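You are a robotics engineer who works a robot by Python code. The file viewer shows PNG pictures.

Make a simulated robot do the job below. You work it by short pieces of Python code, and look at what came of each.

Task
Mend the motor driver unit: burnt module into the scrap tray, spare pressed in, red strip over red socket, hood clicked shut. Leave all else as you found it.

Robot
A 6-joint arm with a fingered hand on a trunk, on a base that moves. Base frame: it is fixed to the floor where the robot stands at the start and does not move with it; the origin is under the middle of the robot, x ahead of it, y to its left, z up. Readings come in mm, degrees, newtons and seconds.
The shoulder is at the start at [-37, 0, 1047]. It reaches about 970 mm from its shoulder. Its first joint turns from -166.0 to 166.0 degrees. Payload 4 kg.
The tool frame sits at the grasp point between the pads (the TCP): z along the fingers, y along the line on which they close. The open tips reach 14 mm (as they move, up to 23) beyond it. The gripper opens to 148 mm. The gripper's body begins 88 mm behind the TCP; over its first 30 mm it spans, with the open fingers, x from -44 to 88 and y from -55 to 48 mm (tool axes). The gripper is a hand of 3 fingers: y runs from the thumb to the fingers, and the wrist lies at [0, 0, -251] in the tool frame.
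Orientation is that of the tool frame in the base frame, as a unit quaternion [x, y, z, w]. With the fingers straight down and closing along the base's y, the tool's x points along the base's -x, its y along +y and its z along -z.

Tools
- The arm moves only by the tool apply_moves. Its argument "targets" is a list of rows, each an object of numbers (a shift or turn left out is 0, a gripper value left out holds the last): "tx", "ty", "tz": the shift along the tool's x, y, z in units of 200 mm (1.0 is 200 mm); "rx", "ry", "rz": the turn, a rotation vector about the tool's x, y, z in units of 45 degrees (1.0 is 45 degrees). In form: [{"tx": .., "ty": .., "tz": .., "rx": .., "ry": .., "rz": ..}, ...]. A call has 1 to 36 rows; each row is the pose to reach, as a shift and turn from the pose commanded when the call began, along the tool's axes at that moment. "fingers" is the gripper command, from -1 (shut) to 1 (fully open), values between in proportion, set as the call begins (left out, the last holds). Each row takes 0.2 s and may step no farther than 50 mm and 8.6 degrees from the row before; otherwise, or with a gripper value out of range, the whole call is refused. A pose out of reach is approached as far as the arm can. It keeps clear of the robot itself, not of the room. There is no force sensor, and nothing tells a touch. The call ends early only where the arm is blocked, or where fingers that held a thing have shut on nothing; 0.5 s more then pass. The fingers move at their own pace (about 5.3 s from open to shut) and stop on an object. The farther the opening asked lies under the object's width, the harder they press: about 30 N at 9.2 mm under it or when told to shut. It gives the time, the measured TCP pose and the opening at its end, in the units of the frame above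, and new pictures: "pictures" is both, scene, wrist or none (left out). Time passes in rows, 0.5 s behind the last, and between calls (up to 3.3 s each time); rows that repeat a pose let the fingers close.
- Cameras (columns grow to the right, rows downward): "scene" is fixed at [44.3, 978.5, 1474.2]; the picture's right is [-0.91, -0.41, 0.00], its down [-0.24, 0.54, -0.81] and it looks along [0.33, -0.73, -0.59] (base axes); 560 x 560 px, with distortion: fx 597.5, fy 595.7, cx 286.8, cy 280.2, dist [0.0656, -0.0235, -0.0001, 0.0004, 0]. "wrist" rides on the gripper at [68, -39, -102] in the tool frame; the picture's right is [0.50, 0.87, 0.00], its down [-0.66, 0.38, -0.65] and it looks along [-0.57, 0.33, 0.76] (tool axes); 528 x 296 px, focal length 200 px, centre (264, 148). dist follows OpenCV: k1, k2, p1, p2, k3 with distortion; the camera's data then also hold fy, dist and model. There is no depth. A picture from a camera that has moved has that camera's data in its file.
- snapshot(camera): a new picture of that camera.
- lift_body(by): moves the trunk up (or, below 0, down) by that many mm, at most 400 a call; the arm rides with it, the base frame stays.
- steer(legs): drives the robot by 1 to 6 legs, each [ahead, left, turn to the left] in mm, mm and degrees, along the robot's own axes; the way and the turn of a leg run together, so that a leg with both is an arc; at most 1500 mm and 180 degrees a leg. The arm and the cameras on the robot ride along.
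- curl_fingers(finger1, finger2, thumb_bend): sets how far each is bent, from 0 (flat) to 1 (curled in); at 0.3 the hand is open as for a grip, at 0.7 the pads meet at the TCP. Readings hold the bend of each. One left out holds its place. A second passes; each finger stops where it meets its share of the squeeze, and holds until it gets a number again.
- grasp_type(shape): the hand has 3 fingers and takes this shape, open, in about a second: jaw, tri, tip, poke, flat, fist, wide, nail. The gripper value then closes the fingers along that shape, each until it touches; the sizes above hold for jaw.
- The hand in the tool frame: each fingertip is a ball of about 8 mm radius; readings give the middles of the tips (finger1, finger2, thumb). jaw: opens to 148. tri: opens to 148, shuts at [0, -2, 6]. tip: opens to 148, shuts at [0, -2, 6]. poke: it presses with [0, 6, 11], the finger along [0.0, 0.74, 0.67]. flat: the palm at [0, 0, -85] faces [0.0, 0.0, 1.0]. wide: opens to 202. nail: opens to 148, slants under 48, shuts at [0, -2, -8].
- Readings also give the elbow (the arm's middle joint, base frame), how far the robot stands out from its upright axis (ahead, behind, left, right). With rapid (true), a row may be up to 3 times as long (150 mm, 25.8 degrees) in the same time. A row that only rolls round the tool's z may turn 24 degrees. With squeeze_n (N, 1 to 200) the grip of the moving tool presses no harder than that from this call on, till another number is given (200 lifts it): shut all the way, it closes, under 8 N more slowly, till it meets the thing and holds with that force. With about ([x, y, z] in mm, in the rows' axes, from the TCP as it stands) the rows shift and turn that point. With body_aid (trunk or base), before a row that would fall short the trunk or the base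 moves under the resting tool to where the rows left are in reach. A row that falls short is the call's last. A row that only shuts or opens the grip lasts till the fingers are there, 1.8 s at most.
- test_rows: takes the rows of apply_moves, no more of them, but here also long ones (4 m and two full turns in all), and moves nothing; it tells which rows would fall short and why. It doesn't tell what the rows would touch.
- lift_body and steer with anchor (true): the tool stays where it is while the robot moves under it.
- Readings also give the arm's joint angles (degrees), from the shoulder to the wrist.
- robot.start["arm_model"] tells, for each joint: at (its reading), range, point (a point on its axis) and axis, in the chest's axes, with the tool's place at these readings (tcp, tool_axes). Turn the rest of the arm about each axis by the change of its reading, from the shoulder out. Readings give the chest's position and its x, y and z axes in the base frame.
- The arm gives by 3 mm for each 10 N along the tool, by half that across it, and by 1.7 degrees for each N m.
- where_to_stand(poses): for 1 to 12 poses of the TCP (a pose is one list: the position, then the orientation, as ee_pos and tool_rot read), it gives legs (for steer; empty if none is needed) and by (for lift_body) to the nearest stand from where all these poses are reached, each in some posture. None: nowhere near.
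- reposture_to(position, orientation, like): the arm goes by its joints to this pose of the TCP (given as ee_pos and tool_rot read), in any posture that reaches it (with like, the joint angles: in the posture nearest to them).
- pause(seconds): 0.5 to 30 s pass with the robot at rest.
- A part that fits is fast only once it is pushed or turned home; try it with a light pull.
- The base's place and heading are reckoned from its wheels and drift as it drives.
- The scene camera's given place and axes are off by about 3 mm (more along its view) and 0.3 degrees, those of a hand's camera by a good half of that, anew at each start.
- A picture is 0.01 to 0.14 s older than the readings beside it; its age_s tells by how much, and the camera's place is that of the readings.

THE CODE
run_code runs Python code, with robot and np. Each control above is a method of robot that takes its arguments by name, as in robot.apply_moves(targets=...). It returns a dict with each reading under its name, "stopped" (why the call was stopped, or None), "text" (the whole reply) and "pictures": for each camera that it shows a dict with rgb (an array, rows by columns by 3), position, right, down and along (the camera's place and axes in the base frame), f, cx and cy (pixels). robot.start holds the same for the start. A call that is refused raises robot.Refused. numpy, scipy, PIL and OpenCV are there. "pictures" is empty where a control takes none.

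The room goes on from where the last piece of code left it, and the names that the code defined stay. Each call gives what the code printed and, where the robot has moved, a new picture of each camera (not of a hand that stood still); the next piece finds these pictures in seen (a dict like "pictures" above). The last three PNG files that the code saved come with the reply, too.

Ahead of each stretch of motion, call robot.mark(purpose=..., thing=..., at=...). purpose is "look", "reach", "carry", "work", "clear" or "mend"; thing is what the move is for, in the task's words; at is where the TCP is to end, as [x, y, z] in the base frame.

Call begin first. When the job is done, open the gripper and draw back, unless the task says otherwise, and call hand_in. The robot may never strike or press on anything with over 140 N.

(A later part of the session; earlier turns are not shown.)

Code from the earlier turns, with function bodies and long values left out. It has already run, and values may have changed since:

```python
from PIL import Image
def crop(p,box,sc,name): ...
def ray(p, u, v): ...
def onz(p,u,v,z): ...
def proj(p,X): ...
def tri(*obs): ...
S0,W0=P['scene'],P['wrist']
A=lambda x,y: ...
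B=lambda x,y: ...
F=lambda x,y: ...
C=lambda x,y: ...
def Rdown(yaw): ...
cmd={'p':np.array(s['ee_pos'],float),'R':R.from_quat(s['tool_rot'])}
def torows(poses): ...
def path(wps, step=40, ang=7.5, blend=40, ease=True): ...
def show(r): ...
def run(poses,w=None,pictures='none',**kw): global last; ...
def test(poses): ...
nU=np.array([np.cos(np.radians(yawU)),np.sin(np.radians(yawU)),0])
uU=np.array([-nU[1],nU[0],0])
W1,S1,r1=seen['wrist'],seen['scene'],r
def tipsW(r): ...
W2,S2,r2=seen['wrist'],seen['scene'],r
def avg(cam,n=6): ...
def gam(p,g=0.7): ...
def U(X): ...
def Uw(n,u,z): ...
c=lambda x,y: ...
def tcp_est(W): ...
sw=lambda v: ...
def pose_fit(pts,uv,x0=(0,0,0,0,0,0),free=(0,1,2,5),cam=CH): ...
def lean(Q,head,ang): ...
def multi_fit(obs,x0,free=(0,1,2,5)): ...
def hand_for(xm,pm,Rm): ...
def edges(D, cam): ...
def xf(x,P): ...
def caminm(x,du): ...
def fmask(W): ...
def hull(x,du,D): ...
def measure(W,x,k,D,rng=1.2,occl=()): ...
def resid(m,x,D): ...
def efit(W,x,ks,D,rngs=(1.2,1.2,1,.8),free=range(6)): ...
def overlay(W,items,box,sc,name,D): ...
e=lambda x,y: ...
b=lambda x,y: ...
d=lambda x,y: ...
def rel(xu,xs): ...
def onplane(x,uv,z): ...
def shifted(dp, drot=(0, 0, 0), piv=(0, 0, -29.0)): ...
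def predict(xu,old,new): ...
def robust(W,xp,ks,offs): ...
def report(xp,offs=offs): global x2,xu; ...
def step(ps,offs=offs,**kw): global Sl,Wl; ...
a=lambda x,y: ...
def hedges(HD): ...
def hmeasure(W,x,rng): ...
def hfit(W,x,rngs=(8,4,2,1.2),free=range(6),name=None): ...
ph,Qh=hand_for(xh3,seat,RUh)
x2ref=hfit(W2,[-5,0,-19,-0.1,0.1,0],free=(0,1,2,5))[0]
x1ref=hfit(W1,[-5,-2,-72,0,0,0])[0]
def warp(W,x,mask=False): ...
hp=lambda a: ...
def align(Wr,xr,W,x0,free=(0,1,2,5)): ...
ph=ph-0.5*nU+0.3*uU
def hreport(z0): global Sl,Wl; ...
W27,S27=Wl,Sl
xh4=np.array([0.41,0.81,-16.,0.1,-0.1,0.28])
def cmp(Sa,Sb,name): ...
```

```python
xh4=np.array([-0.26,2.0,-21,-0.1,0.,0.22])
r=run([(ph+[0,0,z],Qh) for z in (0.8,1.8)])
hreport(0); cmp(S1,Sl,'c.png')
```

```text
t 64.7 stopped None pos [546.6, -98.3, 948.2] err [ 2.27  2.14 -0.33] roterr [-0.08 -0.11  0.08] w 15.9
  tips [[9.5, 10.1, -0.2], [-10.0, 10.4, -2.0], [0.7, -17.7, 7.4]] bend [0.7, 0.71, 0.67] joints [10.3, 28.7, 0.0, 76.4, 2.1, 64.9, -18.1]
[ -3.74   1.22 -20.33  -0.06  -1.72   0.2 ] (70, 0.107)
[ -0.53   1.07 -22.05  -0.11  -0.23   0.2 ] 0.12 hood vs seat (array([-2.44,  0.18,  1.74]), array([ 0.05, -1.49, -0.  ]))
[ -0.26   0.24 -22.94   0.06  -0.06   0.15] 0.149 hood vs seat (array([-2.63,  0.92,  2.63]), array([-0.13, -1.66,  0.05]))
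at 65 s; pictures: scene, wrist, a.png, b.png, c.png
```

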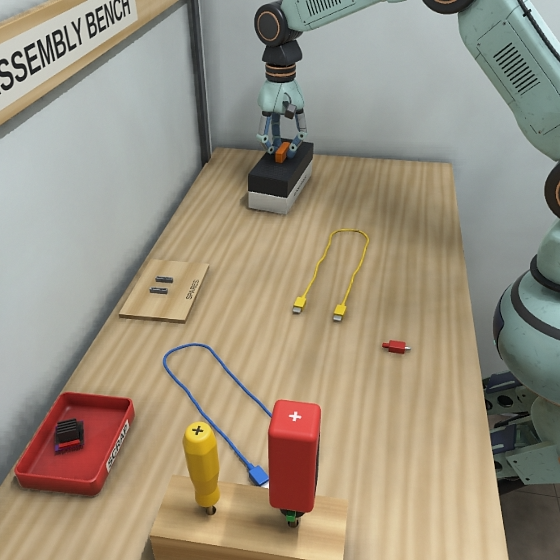

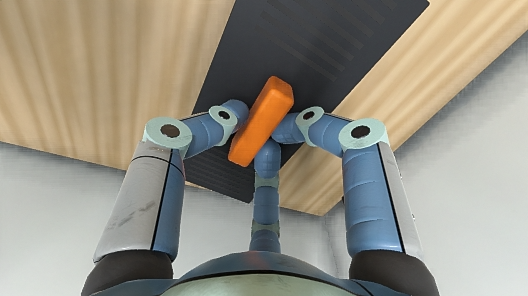

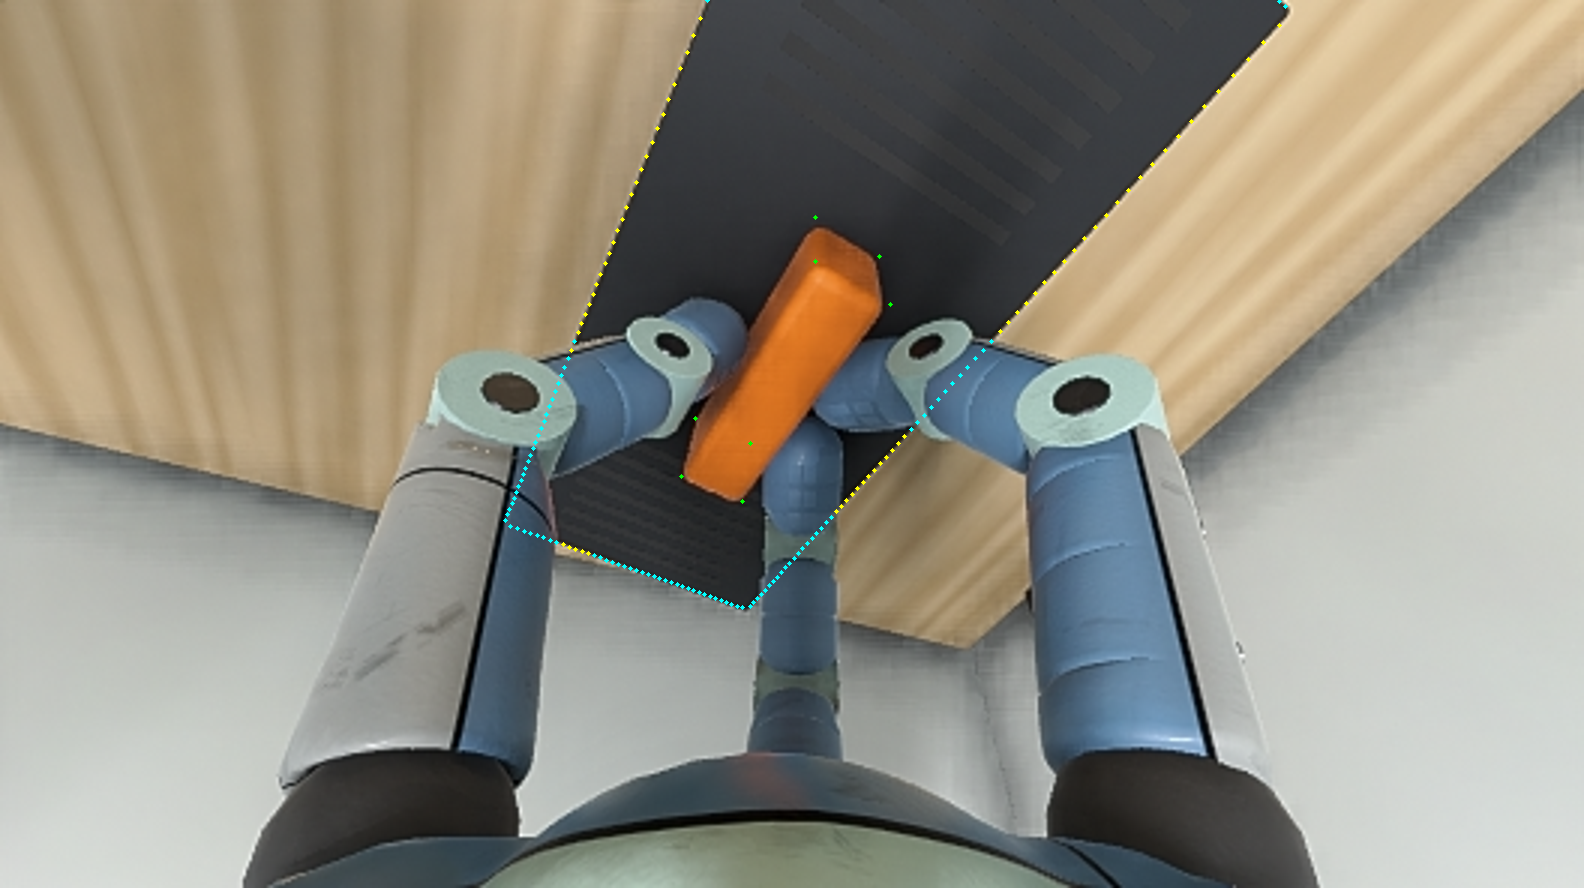

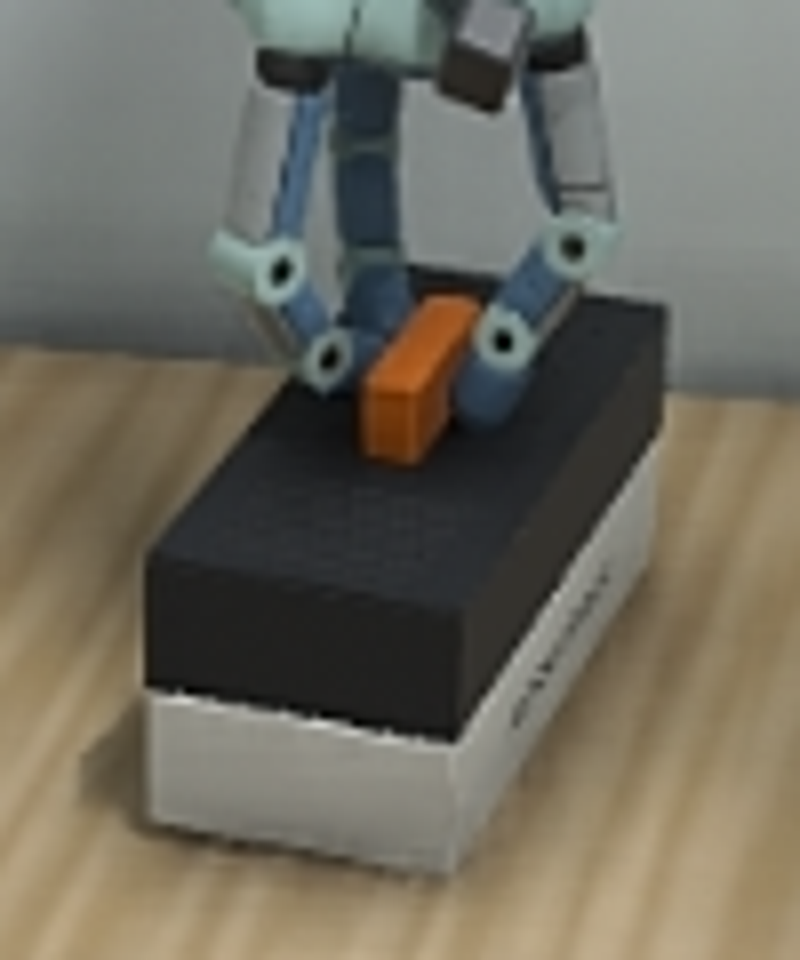

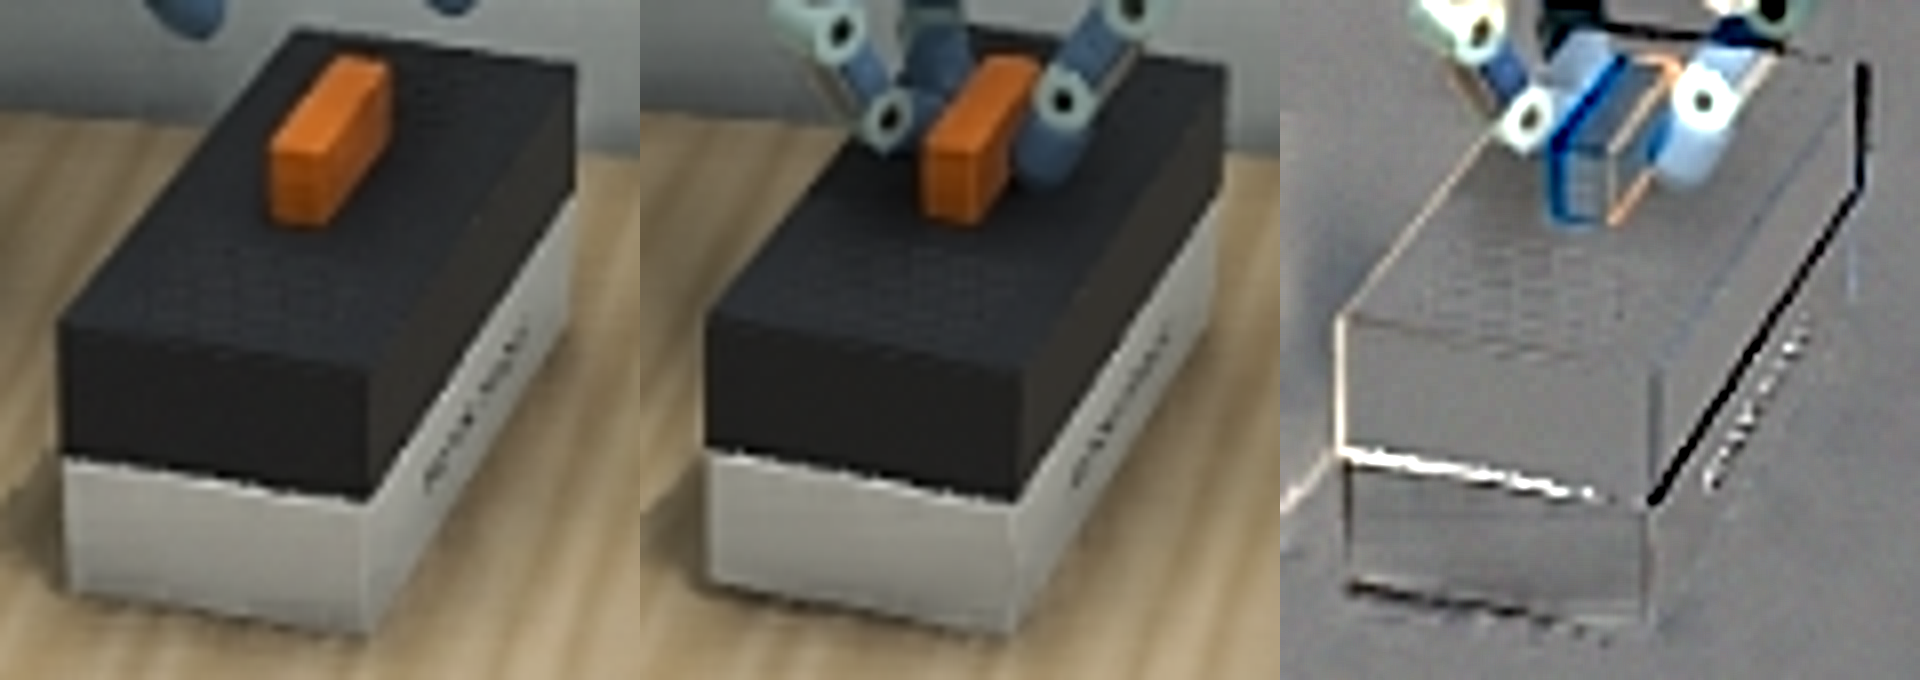

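```python
END=ph+np.array([-130,-30,150.])
r=run([(ph+[0,0,0]+0.8*nU,Qh),(ph+[0,0,-2]+1.5*nU,Qh)])
robot.mark(purpose='clear',thing='hood',at=END.tolist())
p0=cmd['p'].copy()
r=run([(p0,Qh)],w=50)
r=run(path([(p0+[0,0,75],Qh),(END,Qh)],step=25,blend=30),w=148)
Sf=avg('scene',4); cmp(S1,Sf,'c.png')
df=np.clip(128+2*(Sf['rgb'].astype(int)-S0['rgb']),0,255).astype(np.uint8); crop(np.hstack([Sf['rgb'],df]),(0,0,1120,560),1.7,'b.png')
```

```text
t 65.7 stopped None pos [547.2, -99.4, 948.8] err [1.39 0.85 4.07] roterr [0.07 0.06 0.08] w 21.4
  tips [[14.5, 14.2, 1.8], [-20.0, 13.5, 4.2], [-0.1, -19.8, 7.4]] bend [0.65, 0.62, 0.67] joints [10.3, 29.1, 0.0, 76.1, 1.9, 65.2, -18.0]
t 67.0 stopped None pos [546.9, -98.9, 946.8] err [1.09 1.35 2.07] roterr [-0.24 -0.12  0.  ] w 53.2
  tips [[27.8, 16.7, 5.5], [-30.4, 16.6, 6.1], [-0.3, -34.8, 6.6]] bend [0.57, 0.55, 0.55] joints [10.3, 29.0, 0.0, 76.6, 2.0, 64.6, -18.0]
t 69.6 stopped None pos [412.3, -130.0, 1096.3] err [-2.03  0.44 -0.43] roterr [-0.07 -0.27  0.  ] w 147.2
  tips [[70.8, 41.6, 5.4], [-70.7, 40.6, 5.7], [0.1, -82.2, 6.0]] bend [0.3, 0.3, 0.3] joints [18.4, 4.0, 0.0, 91.2, 3.3, 75.3, -26.0]
at 70 s; pictures: scene, wrist, c.png, b.png
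```

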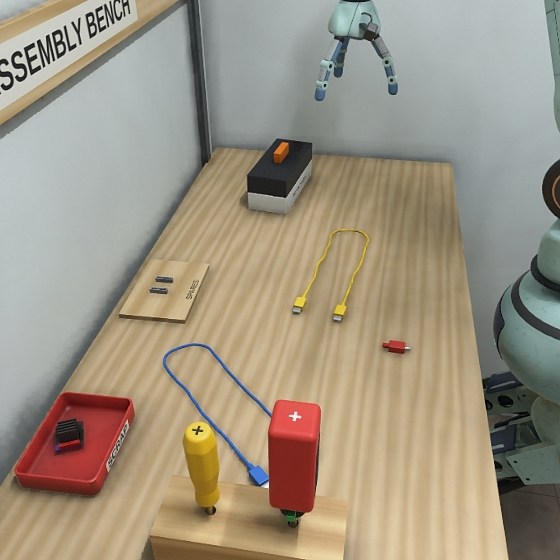

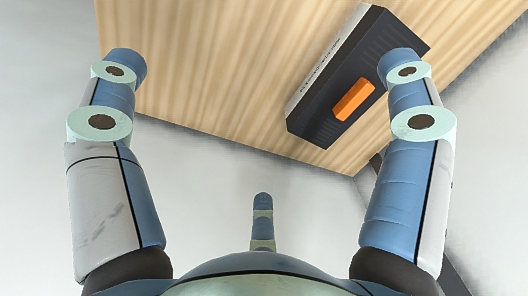

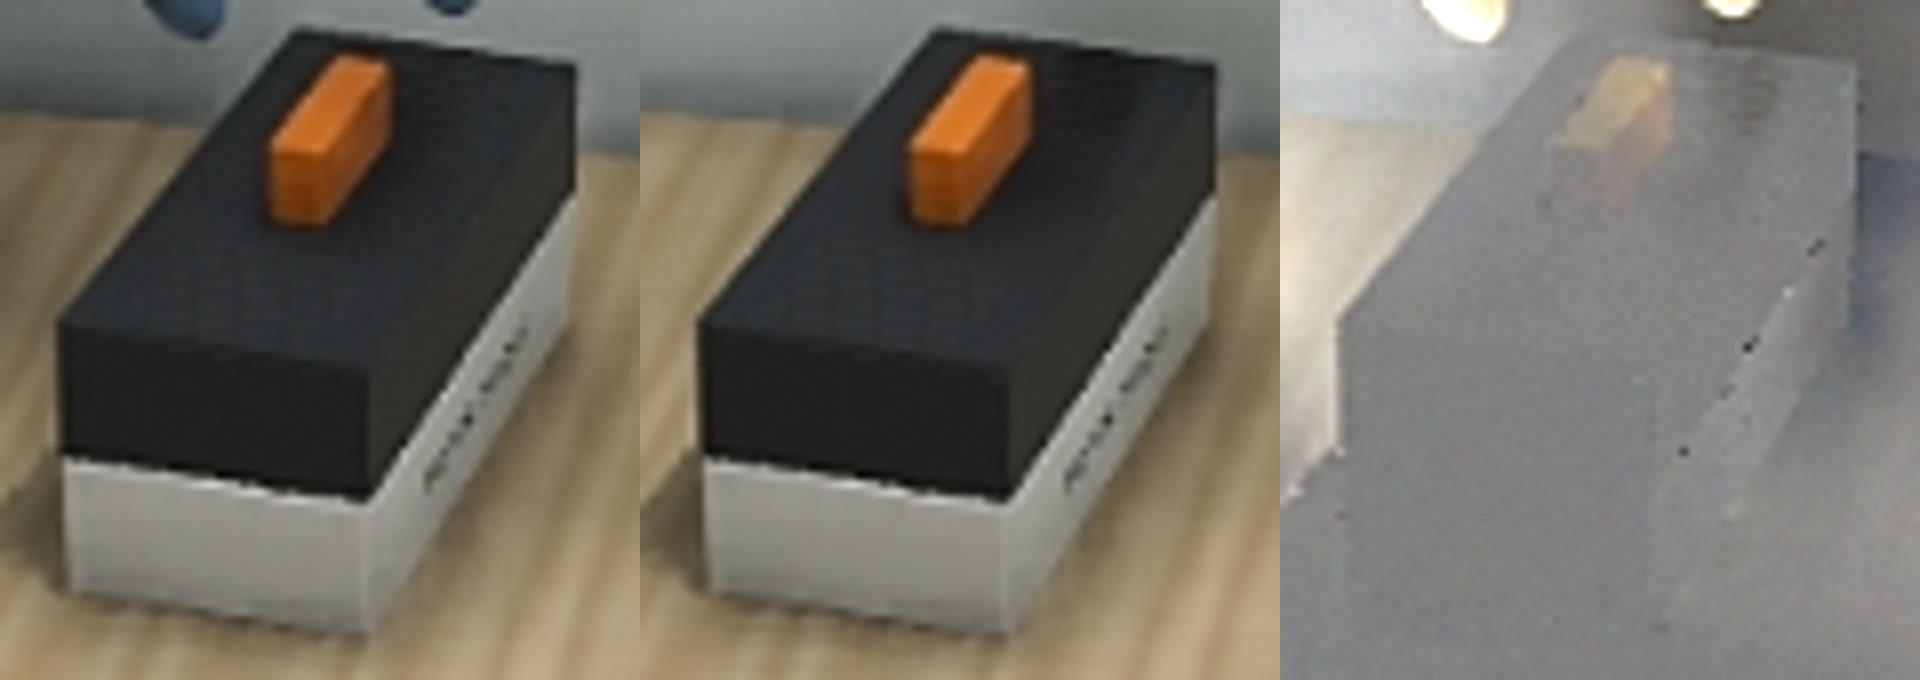

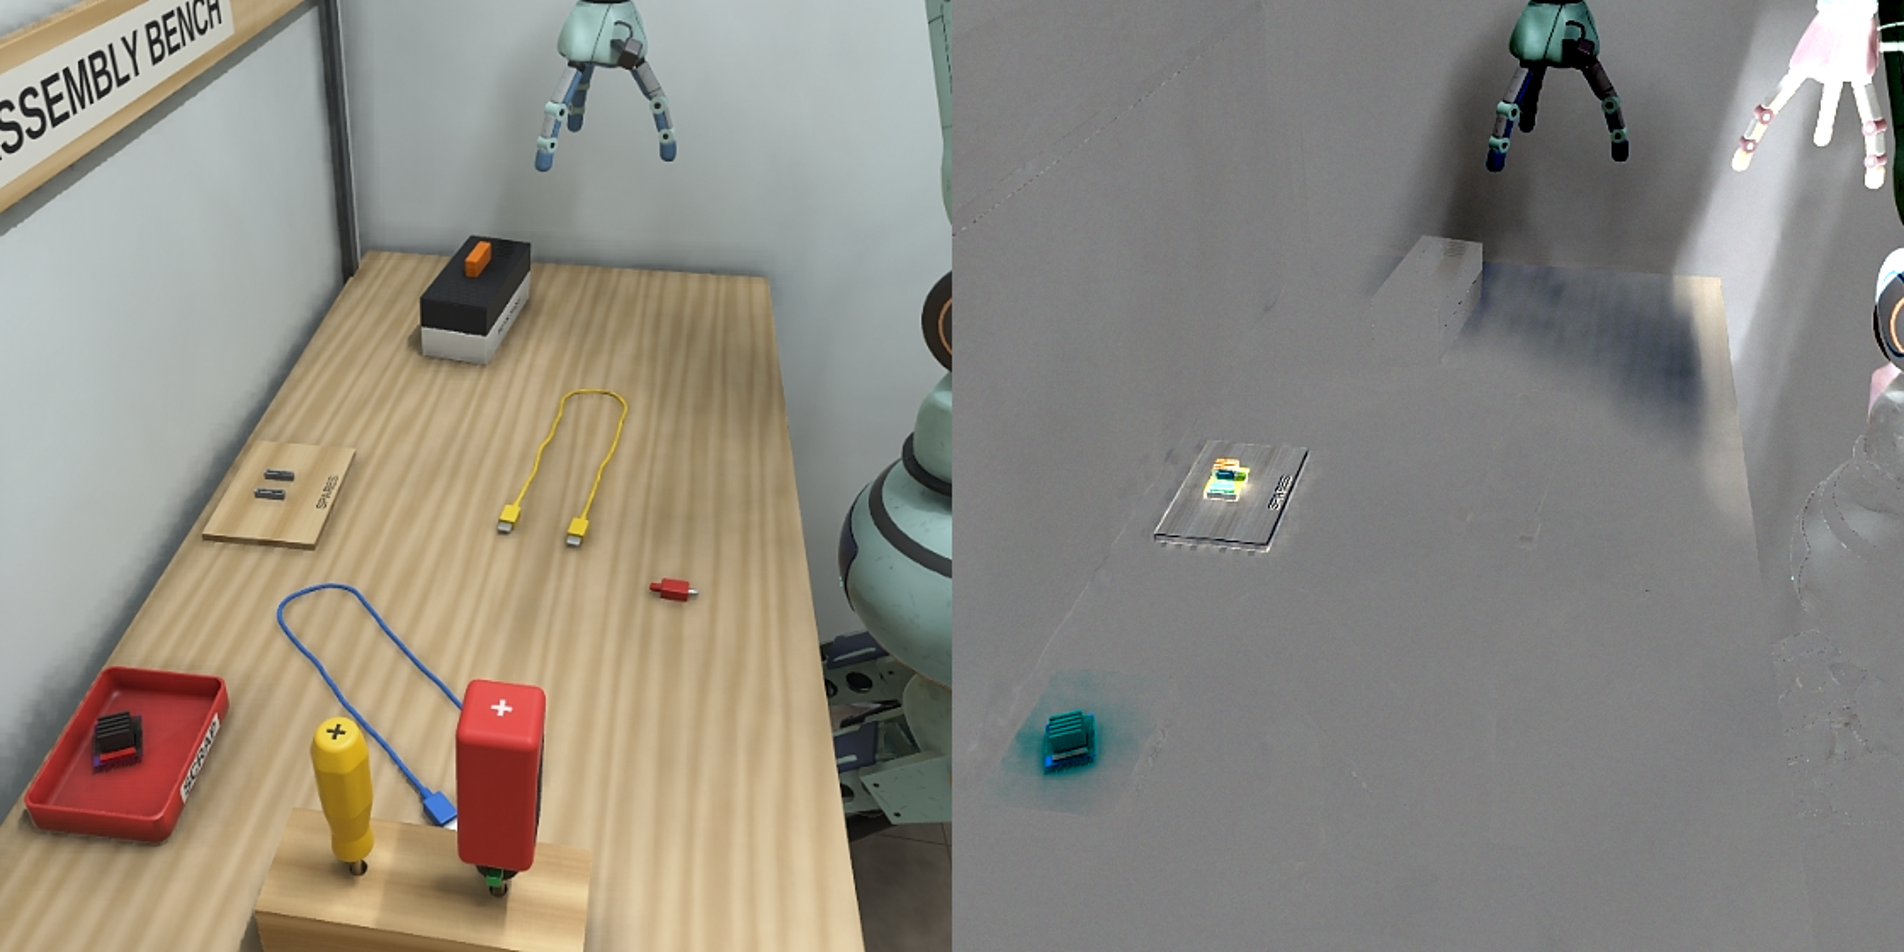

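Request:
hand_in()

```text
Handed in.
```

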